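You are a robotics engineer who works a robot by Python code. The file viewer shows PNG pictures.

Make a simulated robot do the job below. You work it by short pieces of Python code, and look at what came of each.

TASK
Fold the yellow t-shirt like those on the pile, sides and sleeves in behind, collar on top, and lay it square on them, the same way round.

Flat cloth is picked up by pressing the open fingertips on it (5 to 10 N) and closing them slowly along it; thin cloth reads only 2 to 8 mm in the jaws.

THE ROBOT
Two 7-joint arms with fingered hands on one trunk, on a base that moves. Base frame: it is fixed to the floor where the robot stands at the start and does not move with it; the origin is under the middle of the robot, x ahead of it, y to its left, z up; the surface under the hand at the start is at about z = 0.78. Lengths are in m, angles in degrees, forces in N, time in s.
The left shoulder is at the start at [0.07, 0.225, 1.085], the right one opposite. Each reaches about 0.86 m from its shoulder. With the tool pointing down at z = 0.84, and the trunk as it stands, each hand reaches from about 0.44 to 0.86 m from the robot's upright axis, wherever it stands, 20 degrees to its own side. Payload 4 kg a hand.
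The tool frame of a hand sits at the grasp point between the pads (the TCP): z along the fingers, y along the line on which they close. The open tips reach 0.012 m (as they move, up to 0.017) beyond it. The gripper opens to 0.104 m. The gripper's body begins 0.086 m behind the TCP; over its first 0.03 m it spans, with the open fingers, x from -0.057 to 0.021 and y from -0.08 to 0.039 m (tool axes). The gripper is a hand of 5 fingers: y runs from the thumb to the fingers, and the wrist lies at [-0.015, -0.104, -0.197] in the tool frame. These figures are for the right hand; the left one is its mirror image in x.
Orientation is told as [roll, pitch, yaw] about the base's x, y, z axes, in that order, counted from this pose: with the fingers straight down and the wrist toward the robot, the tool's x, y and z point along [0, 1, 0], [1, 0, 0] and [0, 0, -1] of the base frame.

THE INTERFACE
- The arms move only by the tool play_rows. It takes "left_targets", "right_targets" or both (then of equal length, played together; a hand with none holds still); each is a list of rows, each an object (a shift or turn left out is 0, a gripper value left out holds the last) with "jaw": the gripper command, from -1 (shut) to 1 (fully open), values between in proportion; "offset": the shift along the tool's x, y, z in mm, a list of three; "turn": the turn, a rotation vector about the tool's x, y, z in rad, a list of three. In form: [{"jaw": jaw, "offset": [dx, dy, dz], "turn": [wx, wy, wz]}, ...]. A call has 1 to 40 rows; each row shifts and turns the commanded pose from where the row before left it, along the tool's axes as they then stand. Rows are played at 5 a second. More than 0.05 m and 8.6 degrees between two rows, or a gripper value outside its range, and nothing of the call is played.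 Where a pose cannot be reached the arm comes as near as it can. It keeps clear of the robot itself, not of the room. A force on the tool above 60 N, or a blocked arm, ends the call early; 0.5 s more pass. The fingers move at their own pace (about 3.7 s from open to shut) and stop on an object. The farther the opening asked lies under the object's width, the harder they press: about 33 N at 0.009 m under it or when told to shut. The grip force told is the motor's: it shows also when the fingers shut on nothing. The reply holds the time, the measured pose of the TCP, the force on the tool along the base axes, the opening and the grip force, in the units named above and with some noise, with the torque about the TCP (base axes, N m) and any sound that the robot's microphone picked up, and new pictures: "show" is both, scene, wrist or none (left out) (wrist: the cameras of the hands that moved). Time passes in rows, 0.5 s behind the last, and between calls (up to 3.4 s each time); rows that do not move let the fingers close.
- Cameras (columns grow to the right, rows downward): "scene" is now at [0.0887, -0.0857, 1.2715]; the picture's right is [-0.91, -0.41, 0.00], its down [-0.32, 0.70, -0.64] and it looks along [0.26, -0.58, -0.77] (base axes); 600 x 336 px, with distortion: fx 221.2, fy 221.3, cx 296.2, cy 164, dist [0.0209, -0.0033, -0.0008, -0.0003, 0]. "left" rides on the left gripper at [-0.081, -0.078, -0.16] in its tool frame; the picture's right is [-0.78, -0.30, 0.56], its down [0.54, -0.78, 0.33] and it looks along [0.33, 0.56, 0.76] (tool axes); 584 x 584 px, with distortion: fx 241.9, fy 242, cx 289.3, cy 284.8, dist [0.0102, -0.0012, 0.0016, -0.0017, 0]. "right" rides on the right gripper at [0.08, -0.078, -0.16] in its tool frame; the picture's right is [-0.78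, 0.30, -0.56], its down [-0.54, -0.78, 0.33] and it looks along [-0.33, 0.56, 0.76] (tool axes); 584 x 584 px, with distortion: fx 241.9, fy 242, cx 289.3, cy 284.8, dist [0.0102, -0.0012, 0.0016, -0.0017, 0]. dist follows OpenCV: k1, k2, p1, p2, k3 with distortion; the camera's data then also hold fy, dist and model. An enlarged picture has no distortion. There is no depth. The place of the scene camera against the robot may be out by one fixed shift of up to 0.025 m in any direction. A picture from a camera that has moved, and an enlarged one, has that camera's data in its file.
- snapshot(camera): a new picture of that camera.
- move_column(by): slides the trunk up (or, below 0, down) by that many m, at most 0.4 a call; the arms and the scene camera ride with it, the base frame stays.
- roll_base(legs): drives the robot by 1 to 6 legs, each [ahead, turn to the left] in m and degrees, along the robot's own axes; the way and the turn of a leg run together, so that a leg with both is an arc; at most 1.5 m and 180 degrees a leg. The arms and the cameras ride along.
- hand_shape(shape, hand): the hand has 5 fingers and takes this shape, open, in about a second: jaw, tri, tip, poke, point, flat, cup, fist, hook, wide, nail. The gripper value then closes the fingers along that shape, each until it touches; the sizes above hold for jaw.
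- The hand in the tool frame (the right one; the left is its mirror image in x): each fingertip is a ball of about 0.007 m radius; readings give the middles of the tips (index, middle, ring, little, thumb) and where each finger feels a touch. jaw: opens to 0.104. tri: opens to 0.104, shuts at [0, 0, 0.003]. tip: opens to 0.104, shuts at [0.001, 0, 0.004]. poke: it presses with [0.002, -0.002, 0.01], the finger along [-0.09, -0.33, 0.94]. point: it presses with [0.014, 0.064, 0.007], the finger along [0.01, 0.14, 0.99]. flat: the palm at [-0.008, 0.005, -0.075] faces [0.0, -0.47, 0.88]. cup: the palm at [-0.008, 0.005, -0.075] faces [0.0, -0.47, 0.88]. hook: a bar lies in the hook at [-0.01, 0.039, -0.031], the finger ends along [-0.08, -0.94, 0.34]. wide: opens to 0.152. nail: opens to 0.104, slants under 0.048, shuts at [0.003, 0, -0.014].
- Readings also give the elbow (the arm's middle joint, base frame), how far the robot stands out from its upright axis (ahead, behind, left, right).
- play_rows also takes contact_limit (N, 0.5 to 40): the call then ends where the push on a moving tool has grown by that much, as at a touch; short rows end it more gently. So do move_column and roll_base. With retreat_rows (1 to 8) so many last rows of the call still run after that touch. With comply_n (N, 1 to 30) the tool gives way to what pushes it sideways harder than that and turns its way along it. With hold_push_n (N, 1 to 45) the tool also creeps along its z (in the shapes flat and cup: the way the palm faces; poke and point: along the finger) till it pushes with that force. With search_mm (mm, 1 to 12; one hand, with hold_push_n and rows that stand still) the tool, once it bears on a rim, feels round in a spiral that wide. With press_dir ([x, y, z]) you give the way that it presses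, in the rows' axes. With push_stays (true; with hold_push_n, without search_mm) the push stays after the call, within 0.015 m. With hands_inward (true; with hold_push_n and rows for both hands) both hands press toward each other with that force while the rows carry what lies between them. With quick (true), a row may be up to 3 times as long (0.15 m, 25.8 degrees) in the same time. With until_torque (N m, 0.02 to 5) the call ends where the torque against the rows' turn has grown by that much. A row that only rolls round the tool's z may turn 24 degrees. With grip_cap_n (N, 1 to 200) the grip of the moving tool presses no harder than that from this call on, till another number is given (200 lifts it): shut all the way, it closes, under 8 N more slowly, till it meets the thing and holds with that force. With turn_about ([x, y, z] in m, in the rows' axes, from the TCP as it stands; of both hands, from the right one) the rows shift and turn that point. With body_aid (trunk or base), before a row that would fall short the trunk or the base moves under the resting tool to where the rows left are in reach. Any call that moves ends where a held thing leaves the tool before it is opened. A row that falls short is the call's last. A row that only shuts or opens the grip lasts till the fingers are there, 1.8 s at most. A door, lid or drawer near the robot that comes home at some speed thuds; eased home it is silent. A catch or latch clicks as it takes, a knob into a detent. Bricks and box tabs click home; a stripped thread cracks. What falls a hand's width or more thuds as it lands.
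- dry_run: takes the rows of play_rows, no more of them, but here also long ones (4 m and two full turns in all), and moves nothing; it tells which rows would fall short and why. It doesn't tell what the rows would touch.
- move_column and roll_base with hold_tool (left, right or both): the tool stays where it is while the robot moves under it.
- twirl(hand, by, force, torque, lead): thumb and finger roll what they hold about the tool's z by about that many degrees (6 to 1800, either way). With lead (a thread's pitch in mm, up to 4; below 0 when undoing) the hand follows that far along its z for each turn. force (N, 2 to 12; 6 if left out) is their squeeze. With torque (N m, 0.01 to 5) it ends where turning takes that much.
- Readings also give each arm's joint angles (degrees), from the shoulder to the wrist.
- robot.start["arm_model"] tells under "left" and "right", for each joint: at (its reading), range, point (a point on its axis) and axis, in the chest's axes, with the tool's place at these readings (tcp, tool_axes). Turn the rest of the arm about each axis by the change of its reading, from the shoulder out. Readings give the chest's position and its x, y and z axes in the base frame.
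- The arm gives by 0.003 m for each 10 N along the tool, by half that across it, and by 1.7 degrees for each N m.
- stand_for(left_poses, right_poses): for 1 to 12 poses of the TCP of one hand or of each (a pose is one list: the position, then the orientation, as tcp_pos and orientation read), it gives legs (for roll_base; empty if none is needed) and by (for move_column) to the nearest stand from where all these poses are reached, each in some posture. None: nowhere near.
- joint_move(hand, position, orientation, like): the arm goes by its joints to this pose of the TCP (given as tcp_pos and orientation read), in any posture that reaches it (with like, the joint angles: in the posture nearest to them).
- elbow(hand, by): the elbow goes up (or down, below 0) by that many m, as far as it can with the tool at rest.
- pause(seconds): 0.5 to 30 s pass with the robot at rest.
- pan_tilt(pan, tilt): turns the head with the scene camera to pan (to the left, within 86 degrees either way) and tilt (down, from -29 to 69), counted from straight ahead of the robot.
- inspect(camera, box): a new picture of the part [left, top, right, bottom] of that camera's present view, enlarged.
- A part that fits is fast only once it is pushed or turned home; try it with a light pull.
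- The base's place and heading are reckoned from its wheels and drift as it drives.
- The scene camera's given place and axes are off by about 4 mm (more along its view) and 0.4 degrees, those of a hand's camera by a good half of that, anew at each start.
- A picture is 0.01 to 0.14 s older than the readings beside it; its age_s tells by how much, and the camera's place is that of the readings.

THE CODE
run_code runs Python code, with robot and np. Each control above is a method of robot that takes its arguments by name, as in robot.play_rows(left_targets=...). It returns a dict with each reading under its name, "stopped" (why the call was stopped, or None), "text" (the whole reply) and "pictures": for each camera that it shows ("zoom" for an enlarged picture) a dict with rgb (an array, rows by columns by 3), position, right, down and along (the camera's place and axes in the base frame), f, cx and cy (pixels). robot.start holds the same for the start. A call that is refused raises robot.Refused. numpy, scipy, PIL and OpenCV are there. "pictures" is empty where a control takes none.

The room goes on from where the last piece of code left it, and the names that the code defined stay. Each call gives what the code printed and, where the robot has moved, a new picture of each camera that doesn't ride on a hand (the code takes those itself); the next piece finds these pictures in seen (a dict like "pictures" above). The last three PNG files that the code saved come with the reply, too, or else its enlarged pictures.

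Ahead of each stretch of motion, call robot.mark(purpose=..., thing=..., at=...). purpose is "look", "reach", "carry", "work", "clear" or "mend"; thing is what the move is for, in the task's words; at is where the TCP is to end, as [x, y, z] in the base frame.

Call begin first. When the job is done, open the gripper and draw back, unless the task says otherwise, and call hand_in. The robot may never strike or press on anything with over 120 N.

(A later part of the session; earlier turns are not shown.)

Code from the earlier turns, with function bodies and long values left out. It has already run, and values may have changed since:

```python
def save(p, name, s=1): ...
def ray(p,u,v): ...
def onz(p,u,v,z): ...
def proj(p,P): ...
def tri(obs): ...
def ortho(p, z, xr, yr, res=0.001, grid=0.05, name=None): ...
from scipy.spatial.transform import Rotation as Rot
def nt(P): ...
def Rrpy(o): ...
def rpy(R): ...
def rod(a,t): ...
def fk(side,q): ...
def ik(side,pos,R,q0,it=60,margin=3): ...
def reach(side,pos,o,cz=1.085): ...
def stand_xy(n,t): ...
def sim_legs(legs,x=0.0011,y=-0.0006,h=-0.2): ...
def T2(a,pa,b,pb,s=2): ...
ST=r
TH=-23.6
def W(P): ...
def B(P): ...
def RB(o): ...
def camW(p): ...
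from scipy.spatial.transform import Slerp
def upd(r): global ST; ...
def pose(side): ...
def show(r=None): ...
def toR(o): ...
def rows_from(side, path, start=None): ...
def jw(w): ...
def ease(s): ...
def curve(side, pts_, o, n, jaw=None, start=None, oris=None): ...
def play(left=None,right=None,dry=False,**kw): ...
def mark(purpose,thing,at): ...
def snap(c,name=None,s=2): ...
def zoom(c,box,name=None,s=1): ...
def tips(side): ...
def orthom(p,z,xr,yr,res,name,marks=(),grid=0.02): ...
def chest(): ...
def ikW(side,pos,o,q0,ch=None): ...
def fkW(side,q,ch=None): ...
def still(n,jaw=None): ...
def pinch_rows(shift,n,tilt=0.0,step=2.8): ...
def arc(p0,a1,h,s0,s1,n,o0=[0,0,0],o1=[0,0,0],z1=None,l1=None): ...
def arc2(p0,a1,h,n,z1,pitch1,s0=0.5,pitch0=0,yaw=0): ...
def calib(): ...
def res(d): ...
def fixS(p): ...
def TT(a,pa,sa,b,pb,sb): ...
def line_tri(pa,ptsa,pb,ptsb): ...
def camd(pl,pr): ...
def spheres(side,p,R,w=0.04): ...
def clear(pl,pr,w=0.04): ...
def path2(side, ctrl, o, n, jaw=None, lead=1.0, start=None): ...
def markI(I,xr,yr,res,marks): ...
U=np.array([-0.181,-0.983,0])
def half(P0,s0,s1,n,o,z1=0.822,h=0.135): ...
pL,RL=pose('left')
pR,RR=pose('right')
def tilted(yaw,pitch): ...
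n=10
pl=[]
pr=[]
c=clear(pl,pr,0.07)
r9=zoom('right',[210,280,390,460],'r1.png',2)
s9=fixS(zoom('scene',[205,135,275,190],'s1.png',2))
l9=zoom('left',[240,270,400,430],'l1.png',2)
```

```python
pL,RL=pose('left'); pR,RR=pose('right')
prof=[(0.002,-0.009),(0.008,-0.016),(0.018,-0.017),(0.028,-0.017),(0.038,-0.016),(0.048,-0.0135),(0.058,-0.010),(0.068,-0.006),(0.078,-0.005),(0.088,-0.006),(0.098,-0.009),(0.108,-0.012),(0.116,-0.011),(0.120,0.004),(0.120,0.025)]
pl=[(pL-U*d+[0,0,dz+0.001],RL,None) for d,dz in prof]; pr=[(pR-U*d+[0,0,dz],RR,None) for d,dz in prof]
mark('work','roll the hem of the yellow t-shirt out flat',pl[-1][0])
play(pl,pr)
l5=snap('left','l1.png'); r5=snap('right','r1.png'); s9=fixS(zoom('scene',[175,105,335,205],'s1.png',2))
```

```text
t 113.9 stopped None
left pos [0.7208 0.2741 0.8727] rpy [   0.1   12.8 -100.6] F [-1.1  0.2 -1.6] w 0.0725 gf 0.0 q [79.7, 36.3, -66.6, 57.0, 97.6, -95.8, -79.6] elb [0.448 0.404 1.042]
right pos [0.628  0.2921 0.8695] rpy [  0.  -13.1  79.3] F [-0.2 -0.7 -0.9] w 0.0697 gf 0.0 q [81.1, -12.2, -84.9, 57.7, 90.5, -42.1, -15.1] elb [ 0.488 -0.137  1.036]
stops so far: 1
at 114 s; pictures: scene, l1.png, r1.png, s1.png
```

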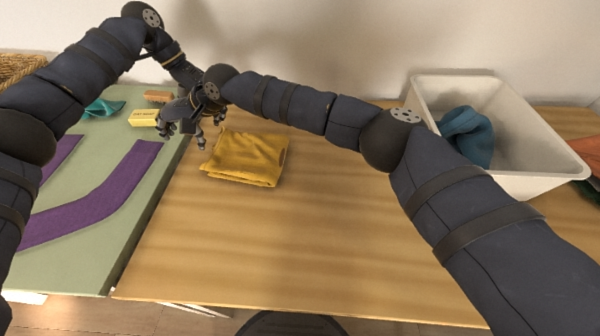

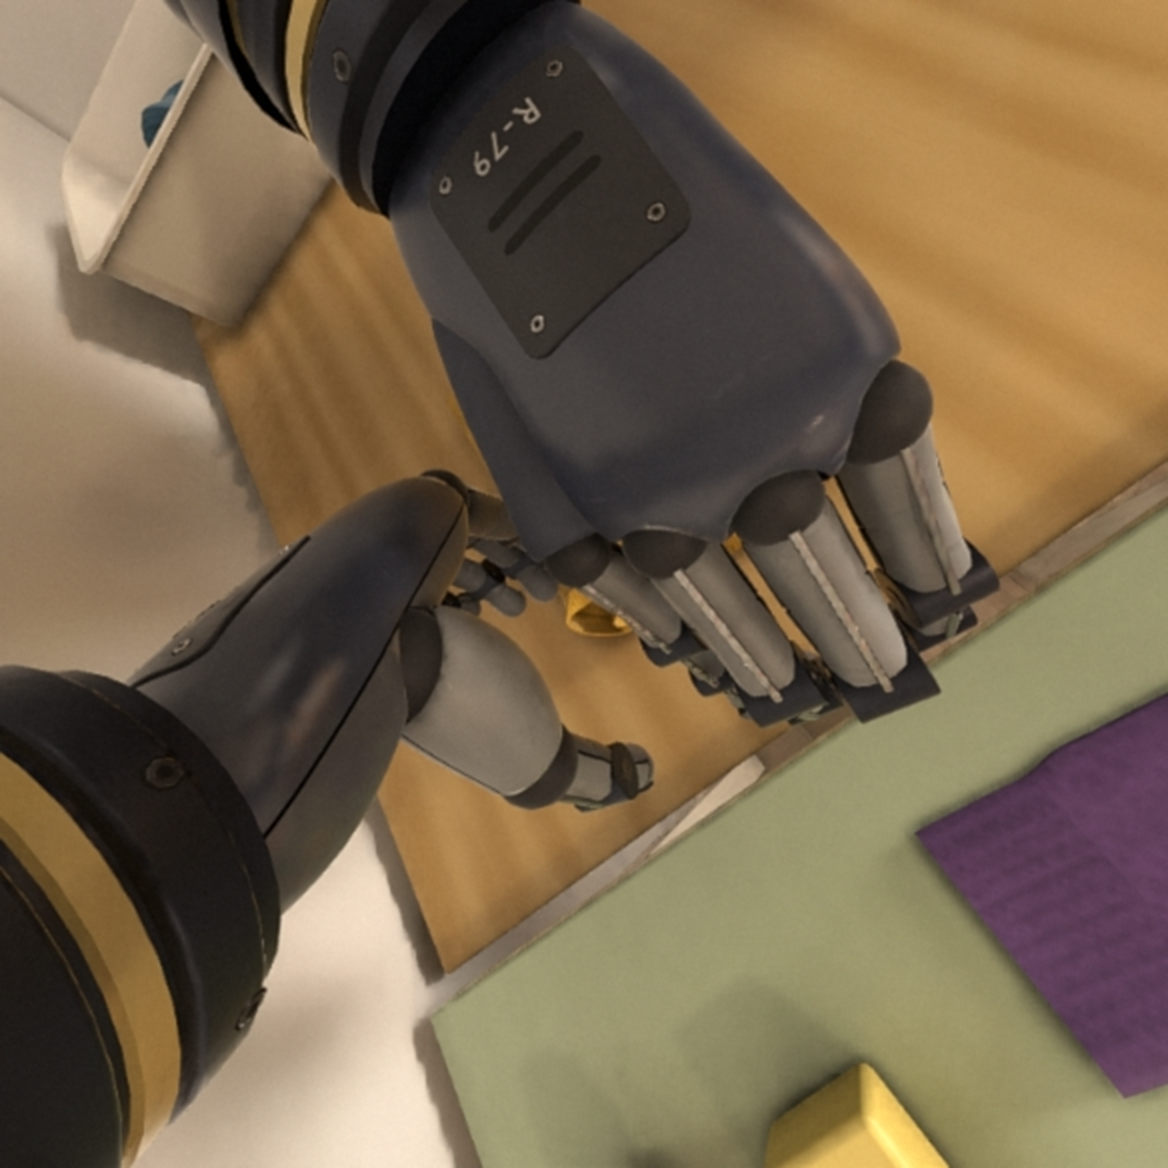

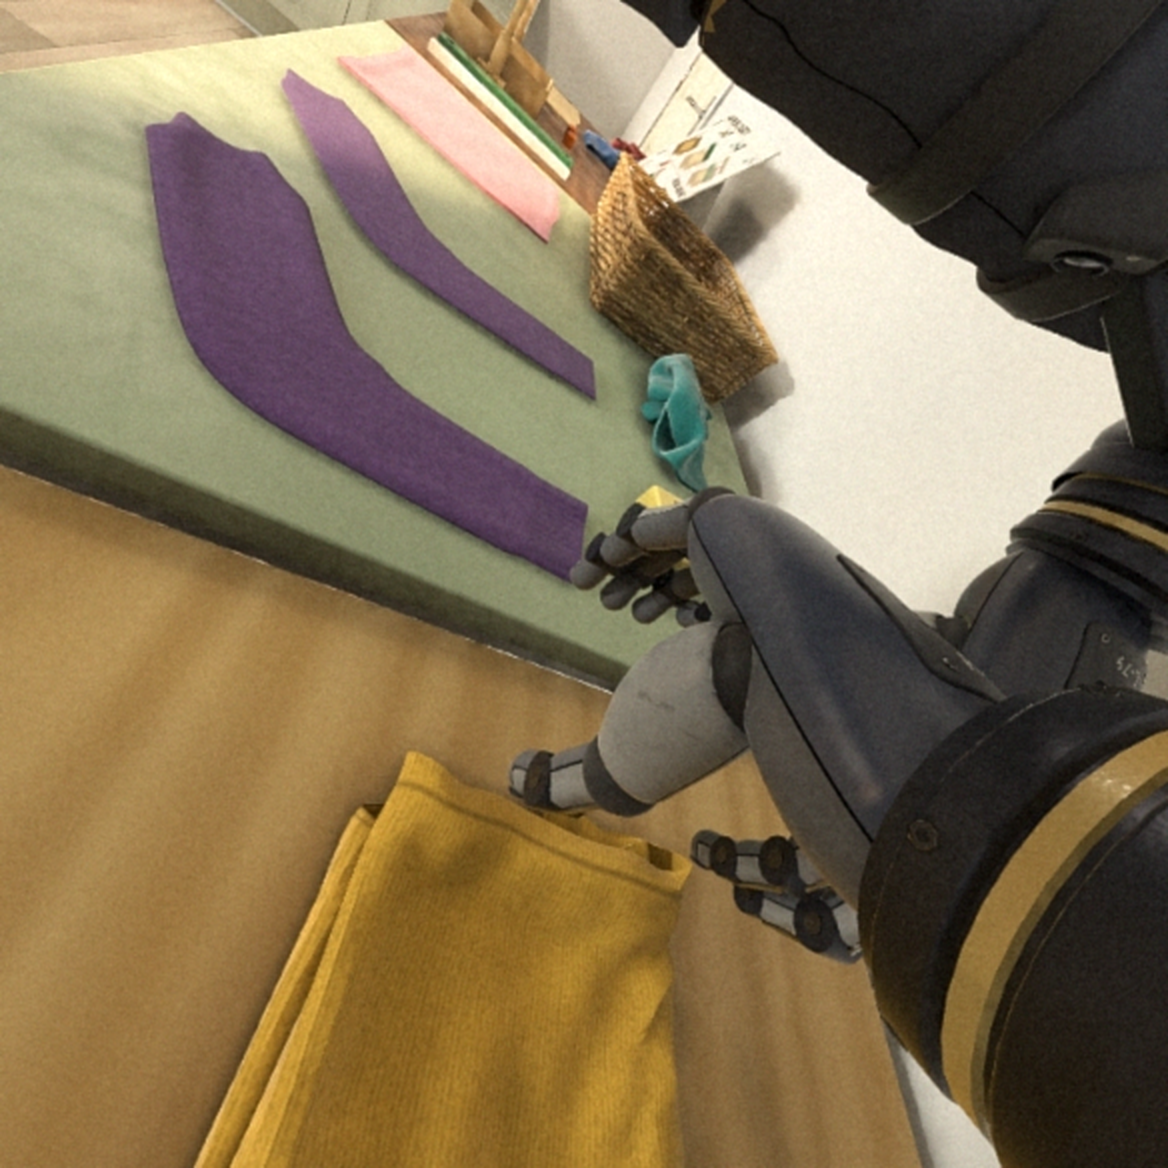

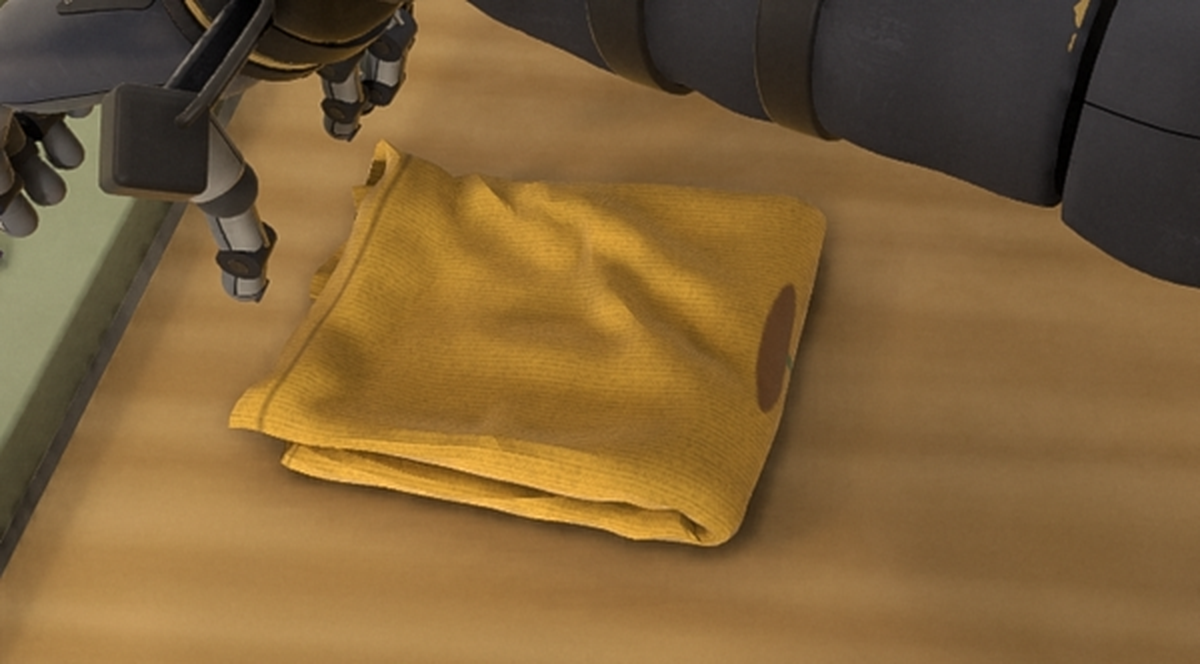

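```python
print('hem',TT(r5,(410,751),2,s9,(230,425),2),TT(r5,(691,864),2,s9,(383,141),2))
def chain(side,path,q,ch):
    out=[]
    for p,o,_ in path:
        q,e=ikW(side,p,o,q,ch); out.append((q.copy(),e))
    return out
def interp(keys,step=0.03,dang=7):
    out=[]
    for (p0,o0),(p1,o1) in zip(keys[:-1],keys[1:]):
        p0=np.array(p0,float);p1=np.array(p1,float); sl=Slerp([0,1],Rot.from_matrix([toR(o0),toR(o1)]))
        ang=np.degrees(Rot.from_matrix(toR(o0).T@toR(o1)).magnitude())
        n=int(max(1,np.ceil(np.linalg.norm(p1-p0)/step),np.ceil(ang/dang)))
        out+=[(p0+(p1-p0)*i/n,sl(i/n).as_matrix(),None) for i in range(1,n+1)]
    return out
keys=[([0.645,0.05,0.79],[0,-10,79.5]),([0.65,0.03,1.05],[0,-10,70]),([0.64,-0.2,1.18],[0,-15,20]),([0.62,-0.45,1.18],[0,-15,-35]),([0.61,-0.66,1.16],[0,-15,-75]),([0.617,-0.688,1.07],[0,-15,-75]),([0.645,-0.80,0.98],[0,-15,-75]),([0.662,-0.865,0.86],[0,-15,-75])]
for base,h,cz in [((0.13,-0.11),5,1.235),((0.13,-0.11),15,1.235),((0.13,-0.11),5,1.17),((0.13,-0.11),-5,1.2)]:
    ch=(np.array([base[0],base[1],cz]),Rot.from_euler('z',h,degrees=True).as_matrix())
    q=np.array([60,35,-70,95,70,-40,-15.]); print(base,h,cz)
    for k0,k1 in zip([keys[0]]+keys[:-1],keys):
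        res_=chain('right',interp([k0,k1]),q,ch); q=res_[-1][0]
        print('  ',k1[0],np.round(q).astype(int),round(max(x[1] for x in res_),4),np.round(fkW('right',q,ch)[2][3],2))
```

```text
hem (array([0.5958, 0.2678, 0.8005]), 0.0001) (array([0.7521, 0.2423, 0.811 ]), 0.0009)
(0.13, -0.11) 5 1.235
   [0.645, 0.05, 0.79] [ 52  11 -80  69  76 -35 -29] 0.0003 [ 0.48 -0.35  1.04]
   [0.65, 0.03, 1.05] [ 73  20 -71  96  69 -58   8] 0.0 [ 0.53 -0.39  1.15]
   [0.64, -0.2, 1.18] [ 83  50 -58 130  57 -87  58] 0.0 [ 0.47 -0.55  1.22]
   [0.62, -0.45, 1.18] [  82   74  -56  133   51 -111   80] 0.0 [ 0.35 -0.63  1.23]
   [0.61, -0.66, 1.16] [  77   86  -60  111   40 -112   86] 0.0 [ 0.29 -0.65  1.24]
   [0.617, -0.688, 1.07] [ 68  89 -68 108  38 -97  96] 0.0 [ 0.27 -0.65  1.23]
   [0.645, -0.8, 0.98] [ 61  85 -75  83  35 -72  94] 0.0 [ 0.29 -0.65  1.22]
   [0.662, -0.865, 0.86] [ 53  71 -80  52  35 -50  95] 0.0 [ 0.35 -0.62  1.16]
(0.13, -0.11) 15 1.235
   [0.645, 0.05, 0.79] [ 50  25 -78  80  68 -32 -17] 0.0 [ 0.52 -0.37  1.04]
   [0.65, 0.03, 1.05] [ 69  33 -66 106  66 -61  14] 0.0 [ 0.56 -0.4   1.14]
   [0.64, -0.2, 1.18] [ 78  64 -50 137  61 -90  60] 0.0 [ 0.48 -0.55  1.22]
   [0.62, -0.45, 1.18] [  70   95  -44  139   57 -105   82] 0.0036 [ 0.33 -0.63  1.25]
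   [0.61, -0.66, 1.16] [  64  107  -54  115   49 -103   91] 0.0 [ 0.27 -0.64  1.28]
   [0.617, -0.688, 1.07] [ 60 108 -68 113  44 -89 101] 0.0 [ 0.27 -0.64  1.28]
   [0.645, -0.8, 0.98] [ 56 101 -80  87  41 -64 100] 0.0 [ 0.31 -0.63  1.26]
   [0.662, -0.865, 0.86] [ 48  85 -91  57  42 -43 105] 0.0 [ 0.38 -0.61  1.2 ]
(0.13, -0.11) 5 1.17
   [0.645, 0.05, 0.79] [ 57  14 -78  78  72 -41 -19] 0.0001 [ 0.5  -0.36  1.  ]
   [0.65, 0.03, 1.05] [ 79  18 -67  96  74 -64   9] 0.0 [ 0.54 -0.39  1.12]
   [0.64, -0.2, 1.18] [ 92  47 -56 124  66 -92  55] 0.0 [ 0.48 -0.54  1.19]
   [0.62, -0.45, 1.18] [ 110   72  -75  127   60 -112   78] 0.0001 [ 0.36 -0.63  1.22]
   [0.61, -0.66, 1.16] [ 152   81 -131  106   49 -112   85] 0.0002 [ 0.29 -0.65  1.23]
   [0.617, -0.688, 1.07] [ 146   87 -136  107   42 -103   89] 0.0 [ 0.28 -0.65  1.19]
   [0.645, -0.8, 0.98] [ 136   86 -144   85   41  -76   89] 0.0 [ 0.28 -0.65  1.18]
   [0.662, -0.865, 0.86] [ 104   72 -144   61   51  -47  101] 0.0 [ 0.36 -0.63  1.18]
(0.13, -0.11) -5 1.2
   [0.645, 0.05, 0.79] [ 56  -1 -80  62  80 -40 -35] 0.0001 [ 0.46 -0.34  1.02]
   [0.65, 0.03, 1.05] [ 79   6 -72  85  76 -59   2] 0.0 [ 0.5  -0.38  1.14]
   [0.64, -0.2, 1.18] [ 91  36 -63 119  61 -84  54] 0.0 [ 0.44 -0.54  1.21]
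   [0.62, -0.45, 1.18] [  93   57  -65  123   52 -111   77] 0.0 [ 0.35 -0.62  1.22]
   [0.61, -0.66, 1.16] [ 102   68  -84  102   44 -112   86] 0.0002 [ 0.29 -0.65  1.23]
   [0.617, -0.688, 1.07] [  93   72  -88  102   40 -101   92] 0.0 [ 0.27 -0.66  1.21]
   [0.645, -0.8, 0.98] [ 84  70 -93  78  37 -76  89] 0.0 [ 0.28 -0.65  1.19]
   [0.662, -0.865, 0.86] [ 72  58 -96  48  39 -53  91] 0.0 [ 0.34 -0.62  1.14]
at 114 s; pictures: none, as the robot has not moved
```

```python
mark('reach','folded yellow t-shirt',[0.68,0.135,1.01])
r=upd(robot.move_column(by=0.14)); show()
r=upd(robot.roll_base(legs=[[0,-76],[0.112,0],[0,72]])); show(); print(W(np.r_[r['robot x, y, heading'][:2],0]),r['robot x, y, heading'][2]-TH)
r5=snap('right','r1.png'); S6=snap('scene','s1.png')
```

```text
t 116.3 stopped None
left pos [0.721  0.2737 1.0112] rpy [   0.    12.8 -100.6] F [ 0.  -0.9 -0.6] w 0.0725 gf 0.0 q [80.0, 36.4, -67.8, 57.0, 98.3, -95.2, -79.6] elb [0.448 0.404 1.184]
right pos [0.6283 0.2923 1.0078] rpy [  0.1 -13.1  79.3] F [-1.6 -1.5 -0.1] w 0.0697 gf 0.1 q [80.8, -12.2, -85.0, 57.6, 90.4, -41.9, -15.3] elb [ 0.487 -0.138  1.175]
stops so far: 1
t 124.3 stopped None
left pos [0.7747 0.0884 1.0124] rpy [   0.1   12.7 -107.4] F [-0.7 -0.9 -0.4] w 0.0725 gf 0.0 q [80.0, 36.5, -67.4, 57.1, 98.3, -95.4, -79.5] elb [0.519 0.251 1.183]
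right pos [0.6849 0.1175 1.0087] rpy [ -0.  -13.1  72.5] F [-0.4 -0.2 -0.2] w 0.0697 gf 0.1 q [80.8, -12.1, -84.8, 57.8, 90.2, -42.1, -15.1] elb [ 0.494 -0.293  1.175]
stops so far: 1
[ 0.1285 -0.1066  0.    ] -6.899999999999999
at 124 s; pictures: scene, r1.png, s1.png
```

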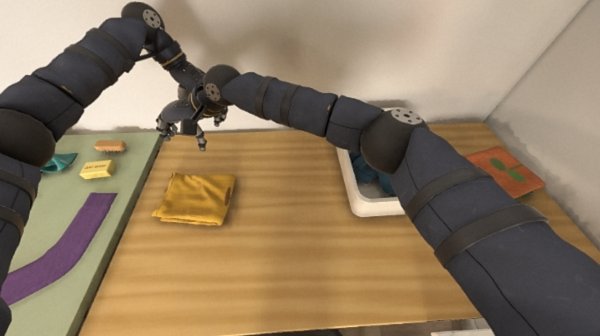

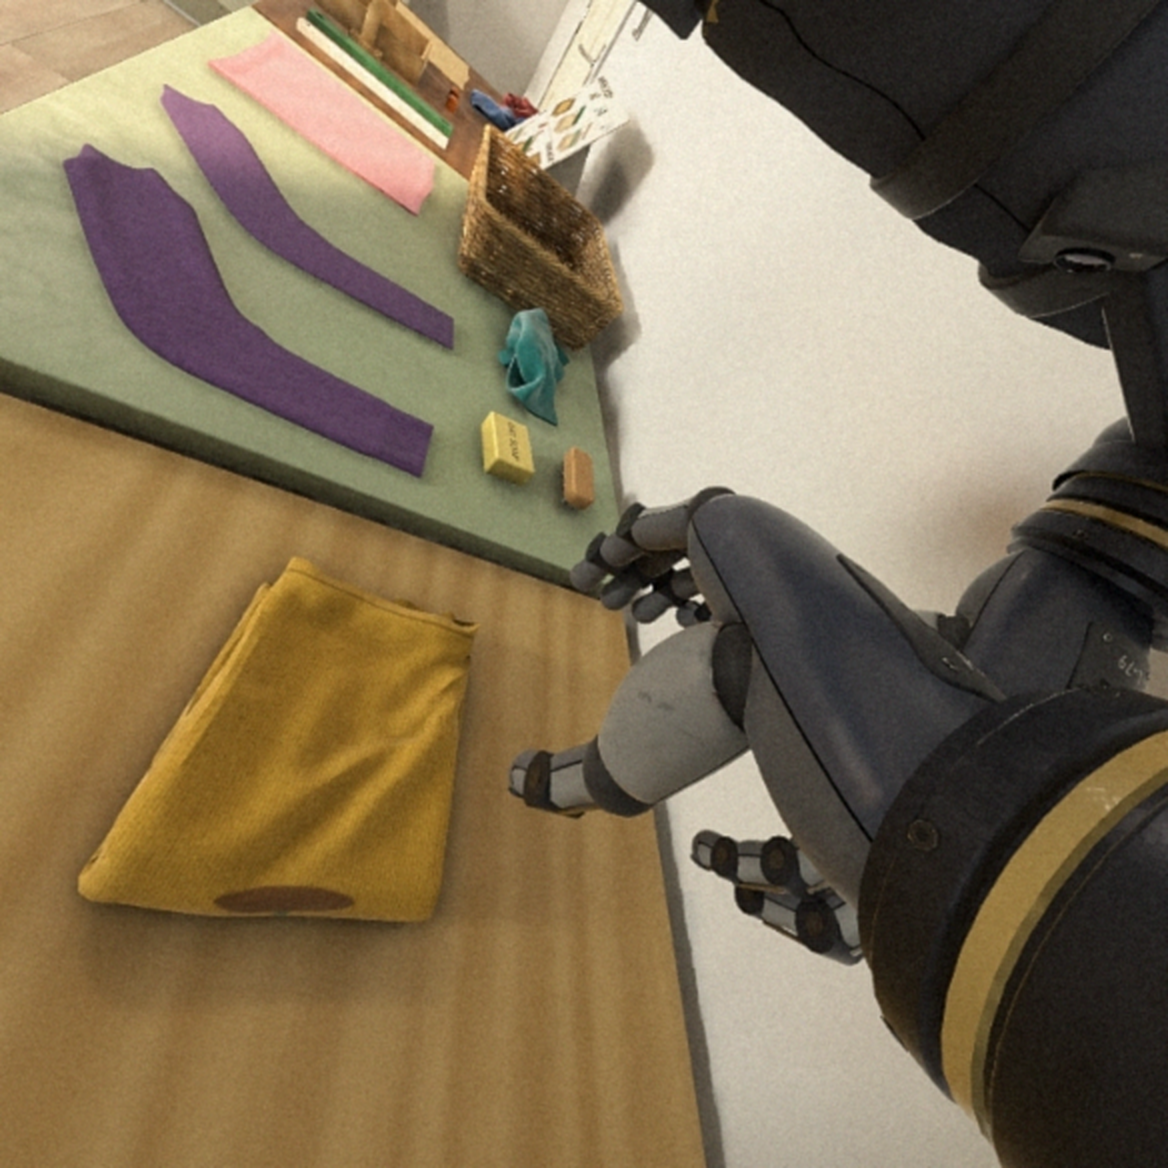

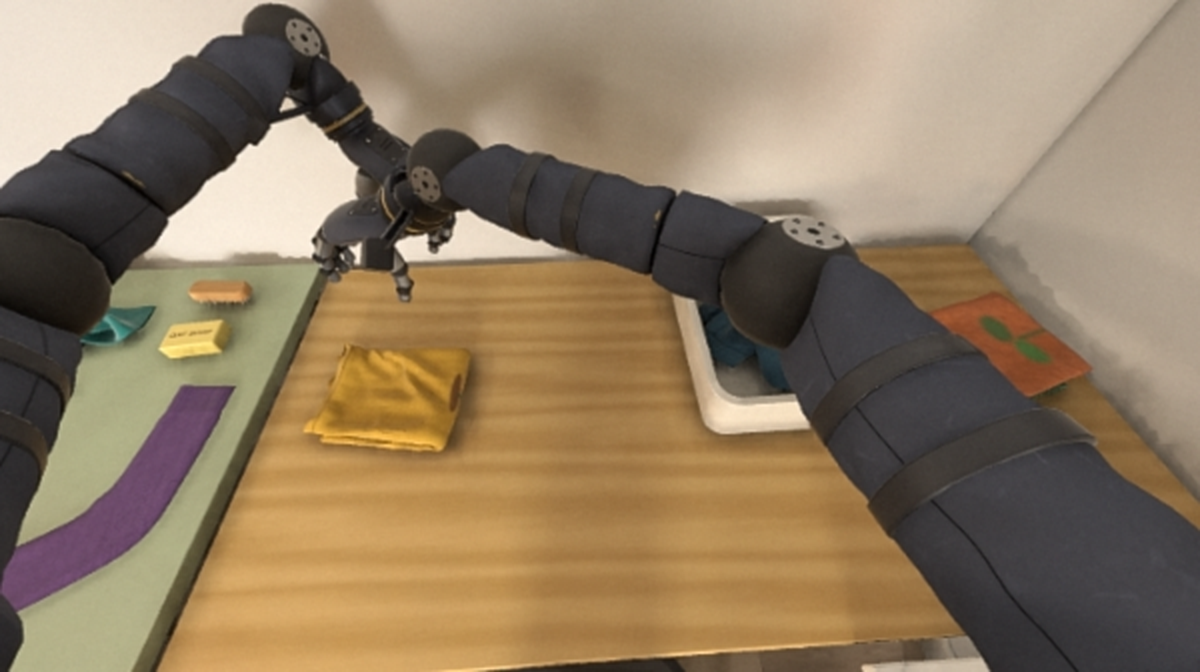

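```python
s9=fixS(zoom('scene',[140,160,250,235],'s1.png',2))
F=[onz(r5,a[0]/2,a[1]/2,0.792) for a in [(82,893),(180,914),(282,919),(360,921),(432,921)]]; print(np.array(F))
print('print',onz(r5,215/2,902/2,0.80),onz(r5,355/2,901/2,0.80),'hem',onz(r5,294/2,557/2,0.8005),onz(r5,477/2,623/2,0.811))
ortho(r5,0.797,(0.5,0.8),(-0.02,0.3),res=0.0004,grid=0.02,name='o1.png')
```

```text
[[0.5601 0.0638 0.792 ]
 [0.6001 0.0532 0.792 ]
 [0.6463 0.0479 0.792 ]
 [0.6877 0.044  0.792 ]
 [0.732  0.0409 0.792 ]]
print [0.6124 0.0568 0.8   ] [0.6806 0.0534 0.8   ] hem [0.5971 0.2679 0.8005] [0.7426 0.2474 0.811 ]
at 124 s; pictures: s1.png, o1.png
```

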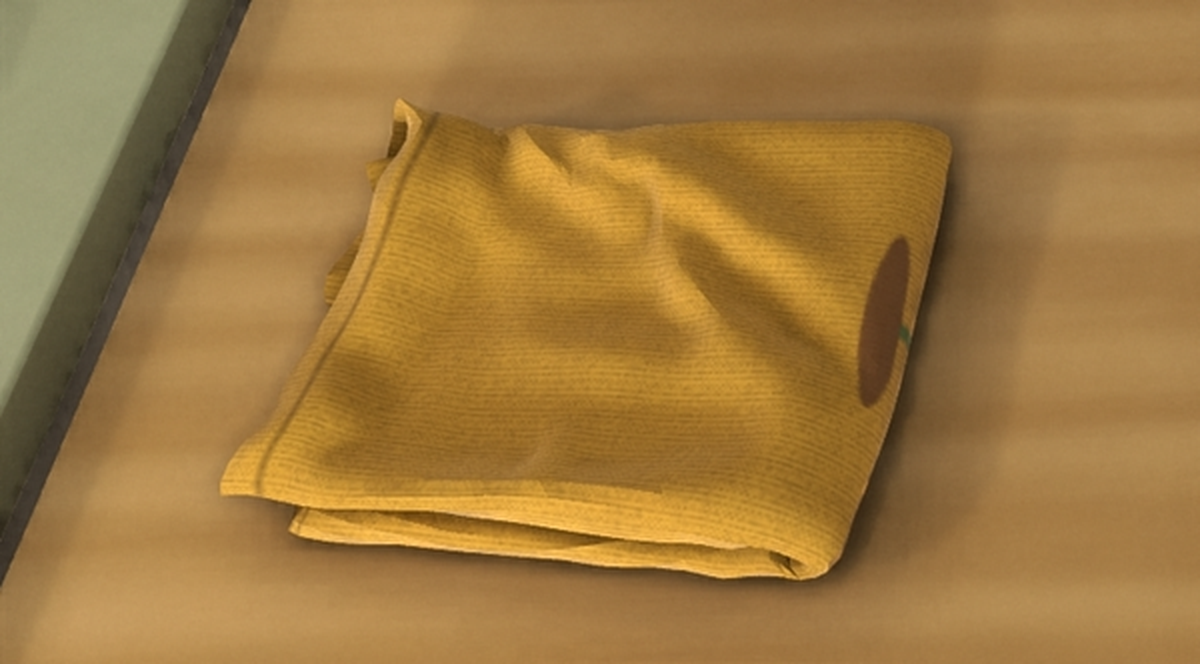

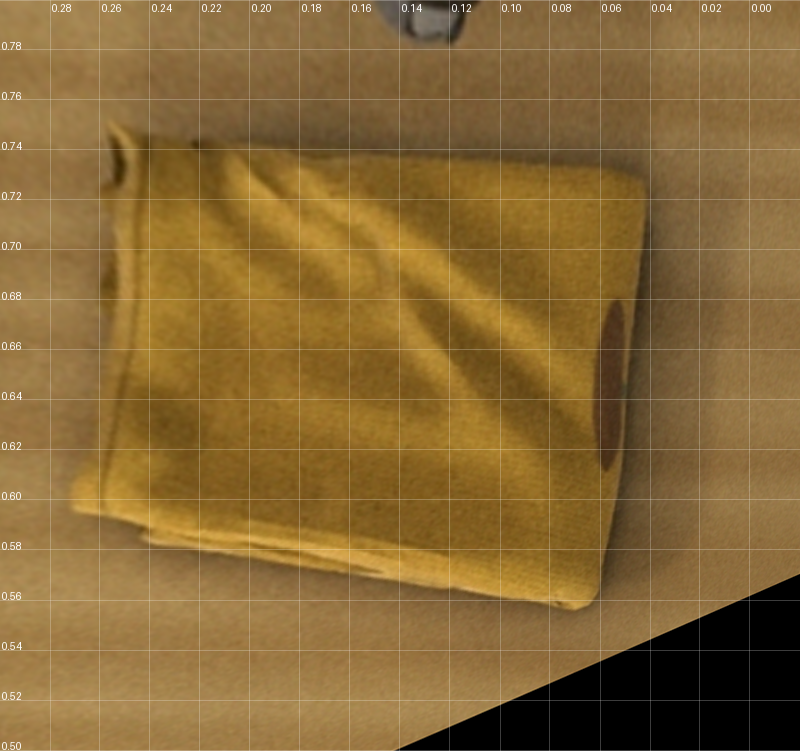

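```python
pl=path2('left',[[0.79,0.20,1.03],[0.70,0.33,1.03],[0.60,0.34,1.0]],[0,0,-55],14)
pr=path2('right',[[0.66,0.07,0.98],[0.644,0.056,0.90],[0.644,0.056,0.83]],[0,-7,82.4],14,jw(0.029))
c=clear(pl,pr,0.07); print(c); assert c.min()>0.005
mark('reach','fold of the folded yellow t-shirt',[0.644,0.056,0.83])
play(pl,pr)
r5=snap('right','r1.png'); l5=snap('left','l1.png')
orthom(r5,0.792,(0.54,0.76),(-0.02,0.16),0.0003,'o1.png',tips('right'))
```

```text
[0.01  0.014 0.025 0.023 0.04  0.069 0.1   0.131 0.157 0.178 0.194 0.207
 0.216 0.222]
t 127.6 stopped None
left pos [0.5996 0.3396 1.0005] rpy [  0.1   0.2 -55. ] F [-0.4 -1.1 -0.2] w 0.0725 gf 0.0 q [53.2, 98.7, -63.2, 94.6, 127.3, -59.3, -63.1] elb [0.246 0.433 1.251]
right pos [0.6432 0.0559 0.8303] rpy [-0.2 -7.2 82.3] F [ 0.3  0.7 -1.5] w 0.0297 gf 0.0 q [63.8, -6.2, -89.7, 57.4, 91.4, -39.9, -37.3] elb [ 0.468 -0.324  1.081]
stops so far: 1
at 128 s; pictures: scene, r1.png, l1.png, o1.png
```

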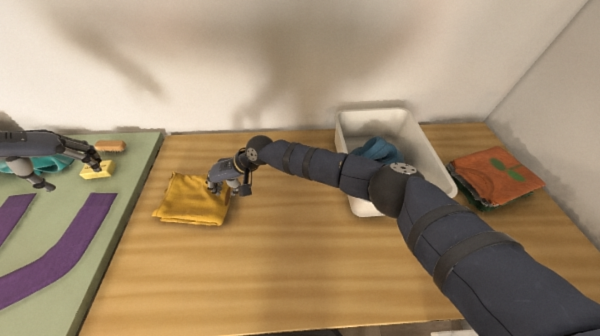

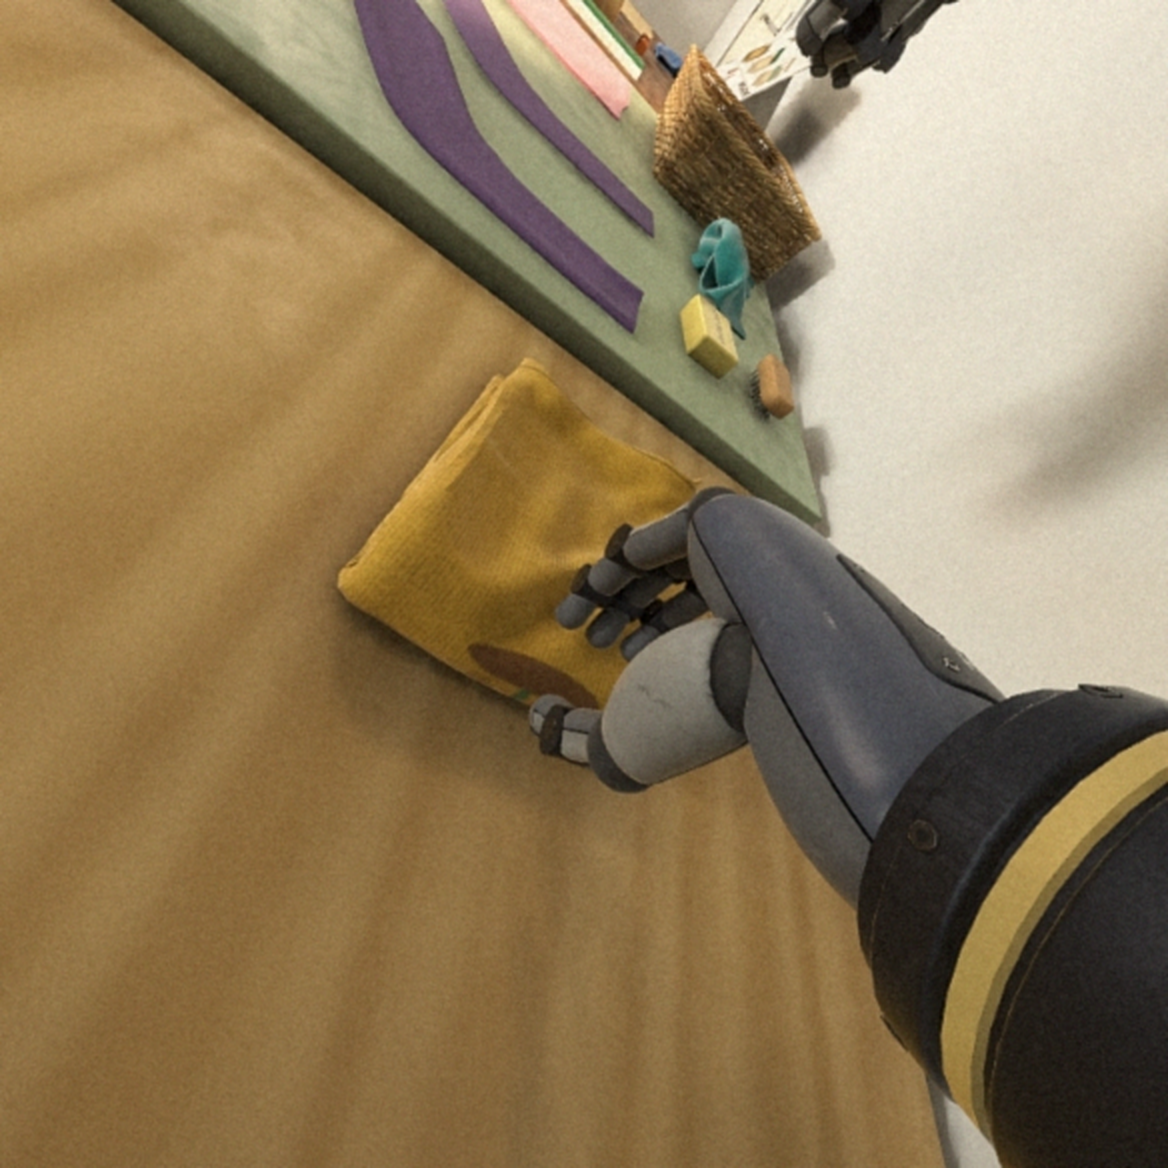

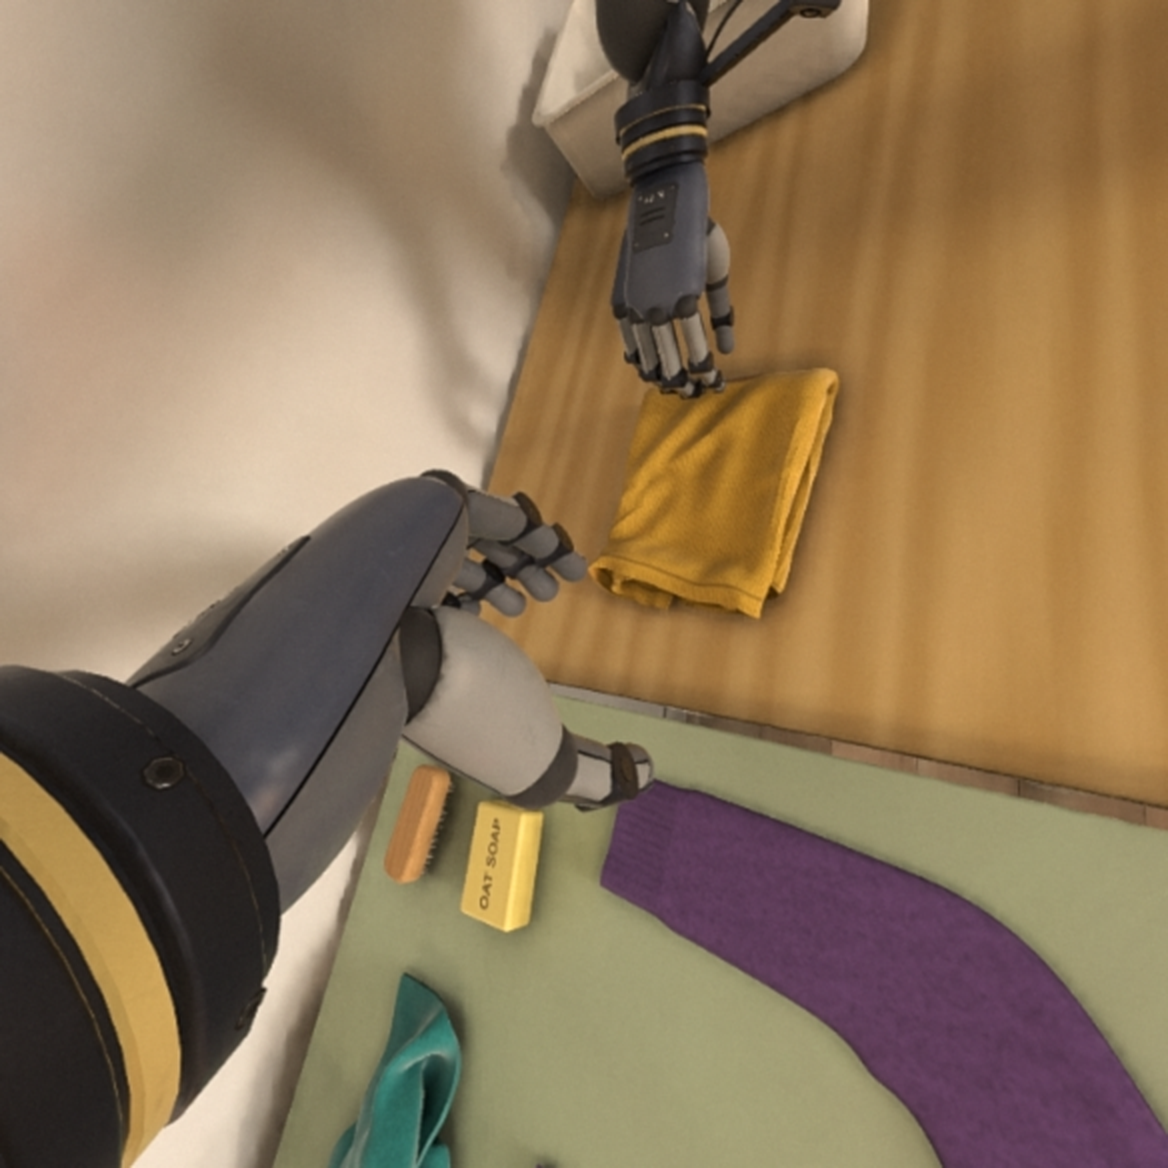

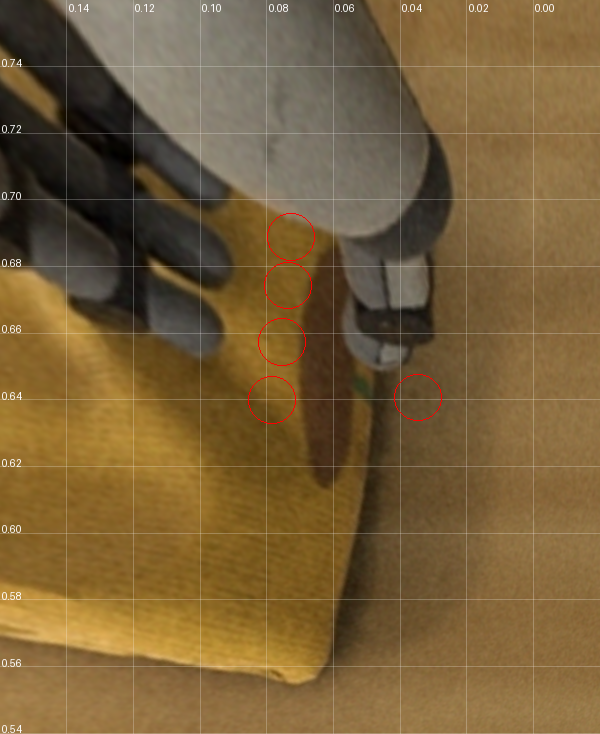

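```python
SP=fixS(zoom('scene',[435,130,560,220],'s1.png',2))
ortho(SP,0.842,(0.48,0.82),(-0.96,-0.62),res=0.0004,grid=0.02,name='o1.png')
mark('reach','fold of the folded yellow t-shirt',[0.645,0.057,0.795])
play(None,curve('right',[[0.645,0.057,0.802]],[0,-7,82.4],5))
r=upd(robot.play_rows(right_targets=still(6),hold_push_n=7)); show(); print(tips('right'))
mark('work','pinch the fold of the folded yellow t-shirt',[0.646,0.066,0.795])
r=upd(robot.play_rows(right_targets=pinch_rows(9,9,0,step=1.8),hold_push_n=7,grip_cap_n=14)); show()
print(ST['right_fingertips'])
r5=zoom('right',[150,230,400,480],'r1.png',2)
```

```text
t 129.0 stopped None
left pos [0.5998 0.3397 1.0002] rpy [  0.    0.2 -55.1] F [-0.5 -0.3 -0.6] w 0.0725 gf 0.2 q [53.2, 98.6, -63.2, 94.4, 127.3, -59.5, -63.2] elb [0.246 0.433 1.251]
right pos [0.6452 0.0575 0.8023] rpy [ 0.3 -7.2 82.3] F [0.  0.  0.5] w 0.0297 gf 0.0 q [60.4, -8.6, -88.3, 51.0, 92.8, -39.8, -43.6] elb [ 0.459 -0.308  1.065]
stops so far: 1
t 130.8 stopped None
left pos [0.5993 0.3395 1.0005] rpy [  0.1   0.2 -55.1] F [-0.4 -0.3 -0.4] w 0.0725 gf 0.1 q [53.2, 98.6, -63.2, 94.4, 127.3, -59.4, -63.3] elb [0.246 0.433 1.251]
right pos [0.6456 0.0582 0.7972] rpy [ 0.  -7.1 82.3] F [-1.1 -0.8  6.8] w 0.0304 gf 0.1 q [59.8, -9.2, -88.1, 49.7, 92.8, -39.6, -44.8] elb [ 0.457 -0.304  1.063]
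stops so far: 1
[[0.6423 0.0806 0.7956]
 [0.6591 0.0776 0.7963]
 [0.6767 0.076  0.8001]
 [0.6913 0.0752 0.8122]
 [0.6431 0.0369 0.7919]]
t 133.1 stopped None
left pos [0.5994 0.3398 1.0004] rpy [  0.1   0.2 -55.1] F [-0.7 -0.3 -0.5] w 0.0725 gf 0.1 q [53.2, 98.6, -63.2, 94.4, 127.3, -59.5, -63.2] elb [0.246 0.433 1.251]
right pos [0.6472 0.068  0.7981] rpy [-0.2 -7.2 82.4] F [-0.2  2.4  6.9] w 0.0 gf 13.5 q [59.7, -11.2, -87.7, 47.2, 92.9, -39.7, -45.7] elb [ 0.455 -0.293  1.064]
stops so far: 1
[[0.0079, 0.0045, 0.0051], [-0.0114, 0.0057, 0.003], [-0.0284, 0.0009, 0.0], [-0.0413, 0.0009, -0.0119], [0.0, -0.0086, 0.0025]]
at 134 s; pictures: scene, s1.png, o1.png, r1.png
```

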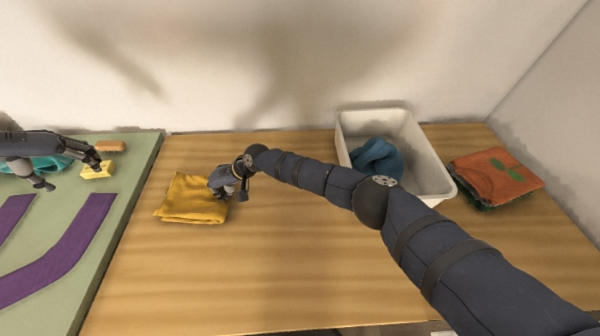

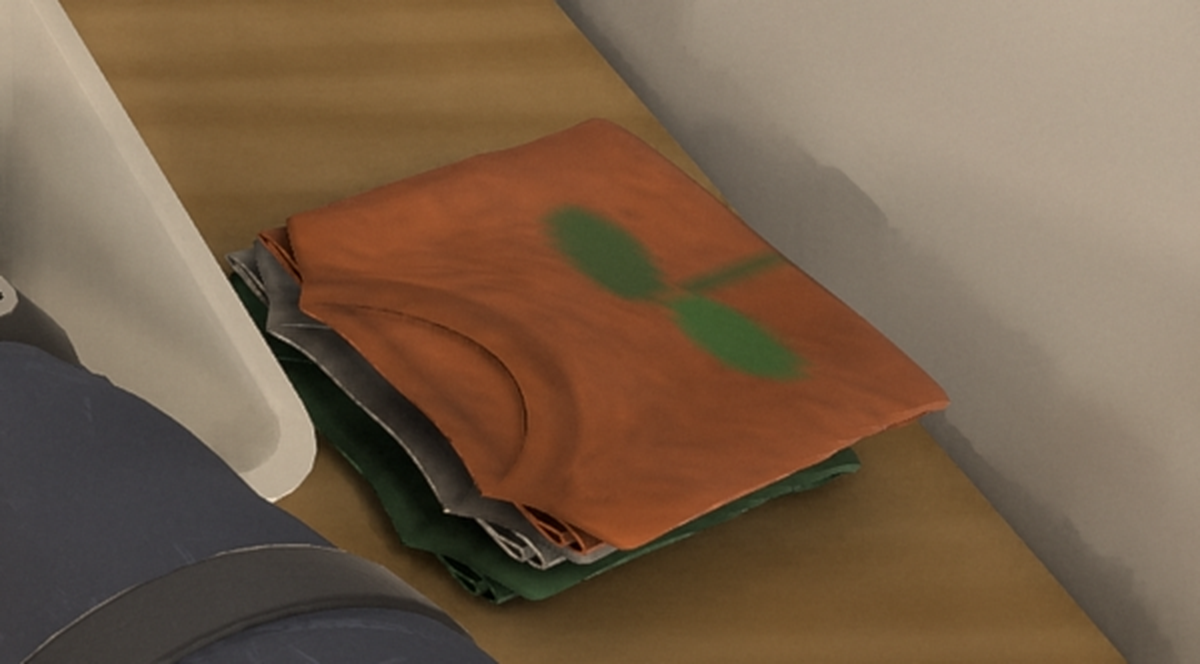

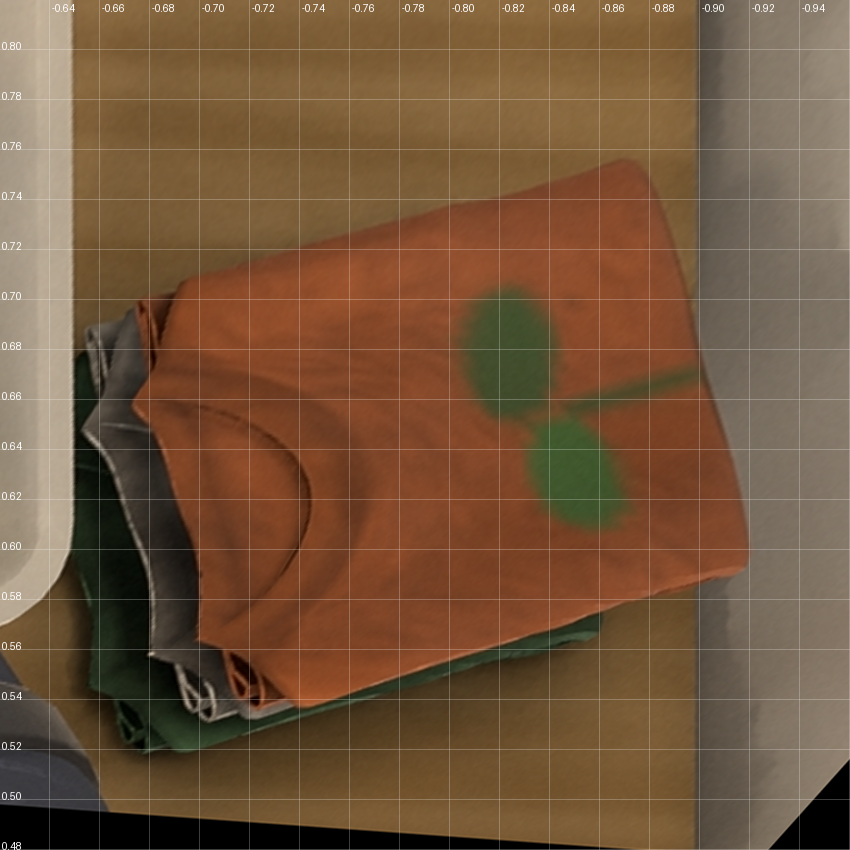

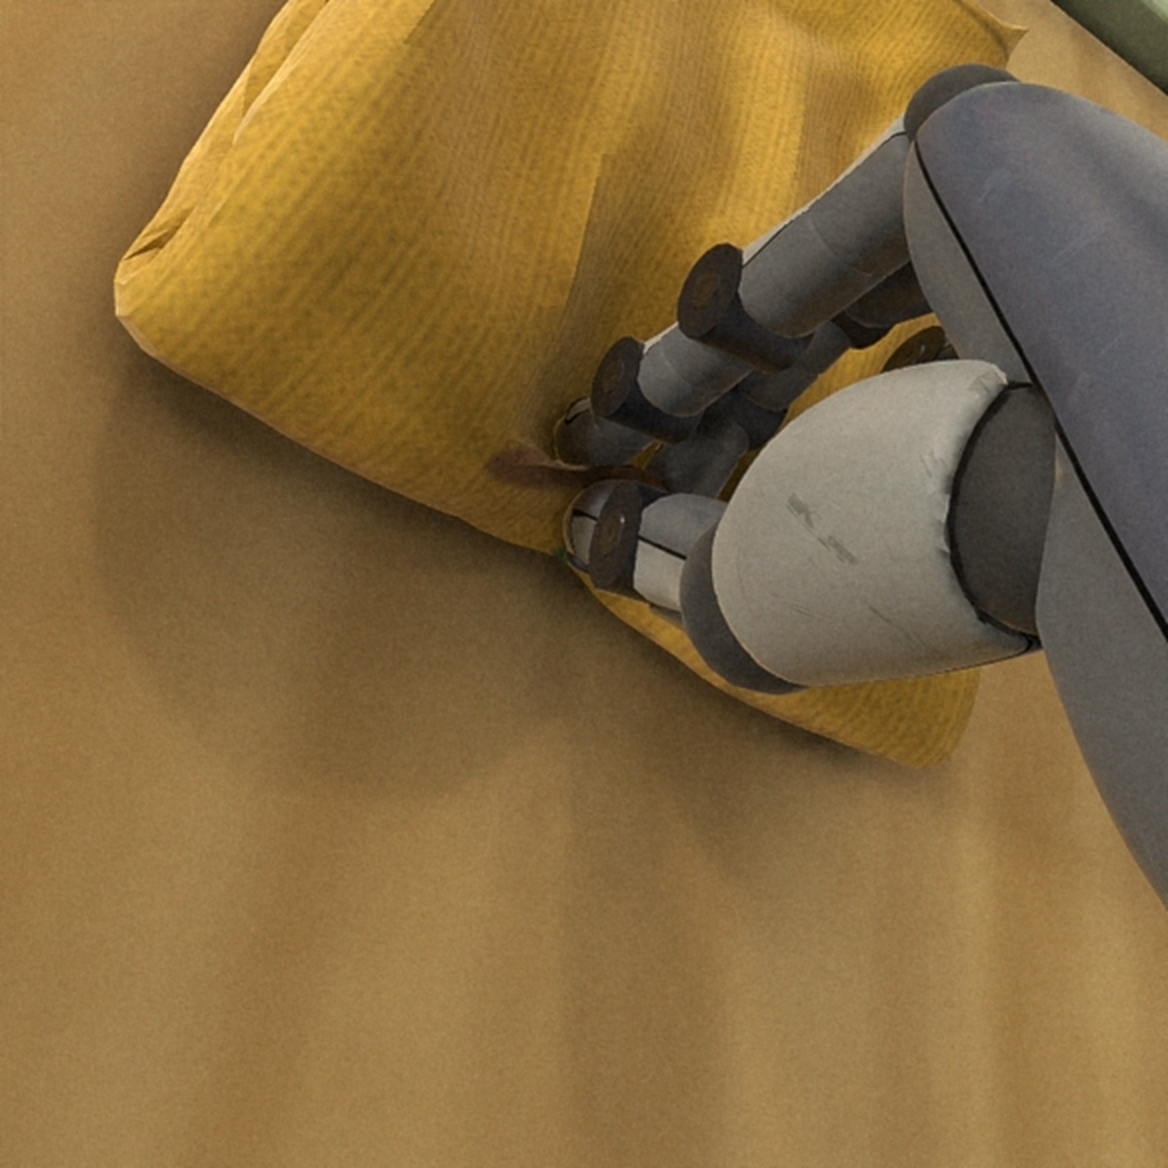

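```python
mark('carry','folded yellow t-shirt',[0.649,0.082,0.88])
play(None,curve('right',[[0.647,0.069,0.84],[0.649,0.082,0.882]],[0,-7,82.4],7))
print(ST['right_fingertips'])
r5=zoom('right',[130,200,430,500],'r1.png',2); l5=zoom('left',[260,100,460,330],'l1.png',2); s9=fixS(zoom('scene',[140,135,280,235],'s1.png',2))
```

```text
t 135.6 stopped None
left pos [0.5999 0.3398 1.0001] rpy [  0.    0.2 -55.1] F [-0.3 -0.3 -0.6] w 0.0725 gf 0.0 q [53.2, 98.6, -63.1, 94.4, 127.3, -59.6, -63.2] elb [0.246 0.433 1.25 ]
right pos [0.6485 0.0813 0.8776] rpy [ 0.5 -6.7 82.7] F [-0.8 -1.3 -2.8] w 0.0 gf 13.5 q [68.3, -10.1, -87.6, 55.6, 92.3, -44.3, -34.1] elb [ 0.477 -0.302  1.106]
stops so far: 1
[[0.0072, 0.0054, 0.0053], [-0.0114, 0.0057, 0.003], [-0.0286, -0.0008, 0.0002], [-0.0413, 0.0009, -0.0119], [-0.0012, -0.0086, 0.0029]]
at 136 s; pictures: scene, r1.png, l1.png, s1.png
```

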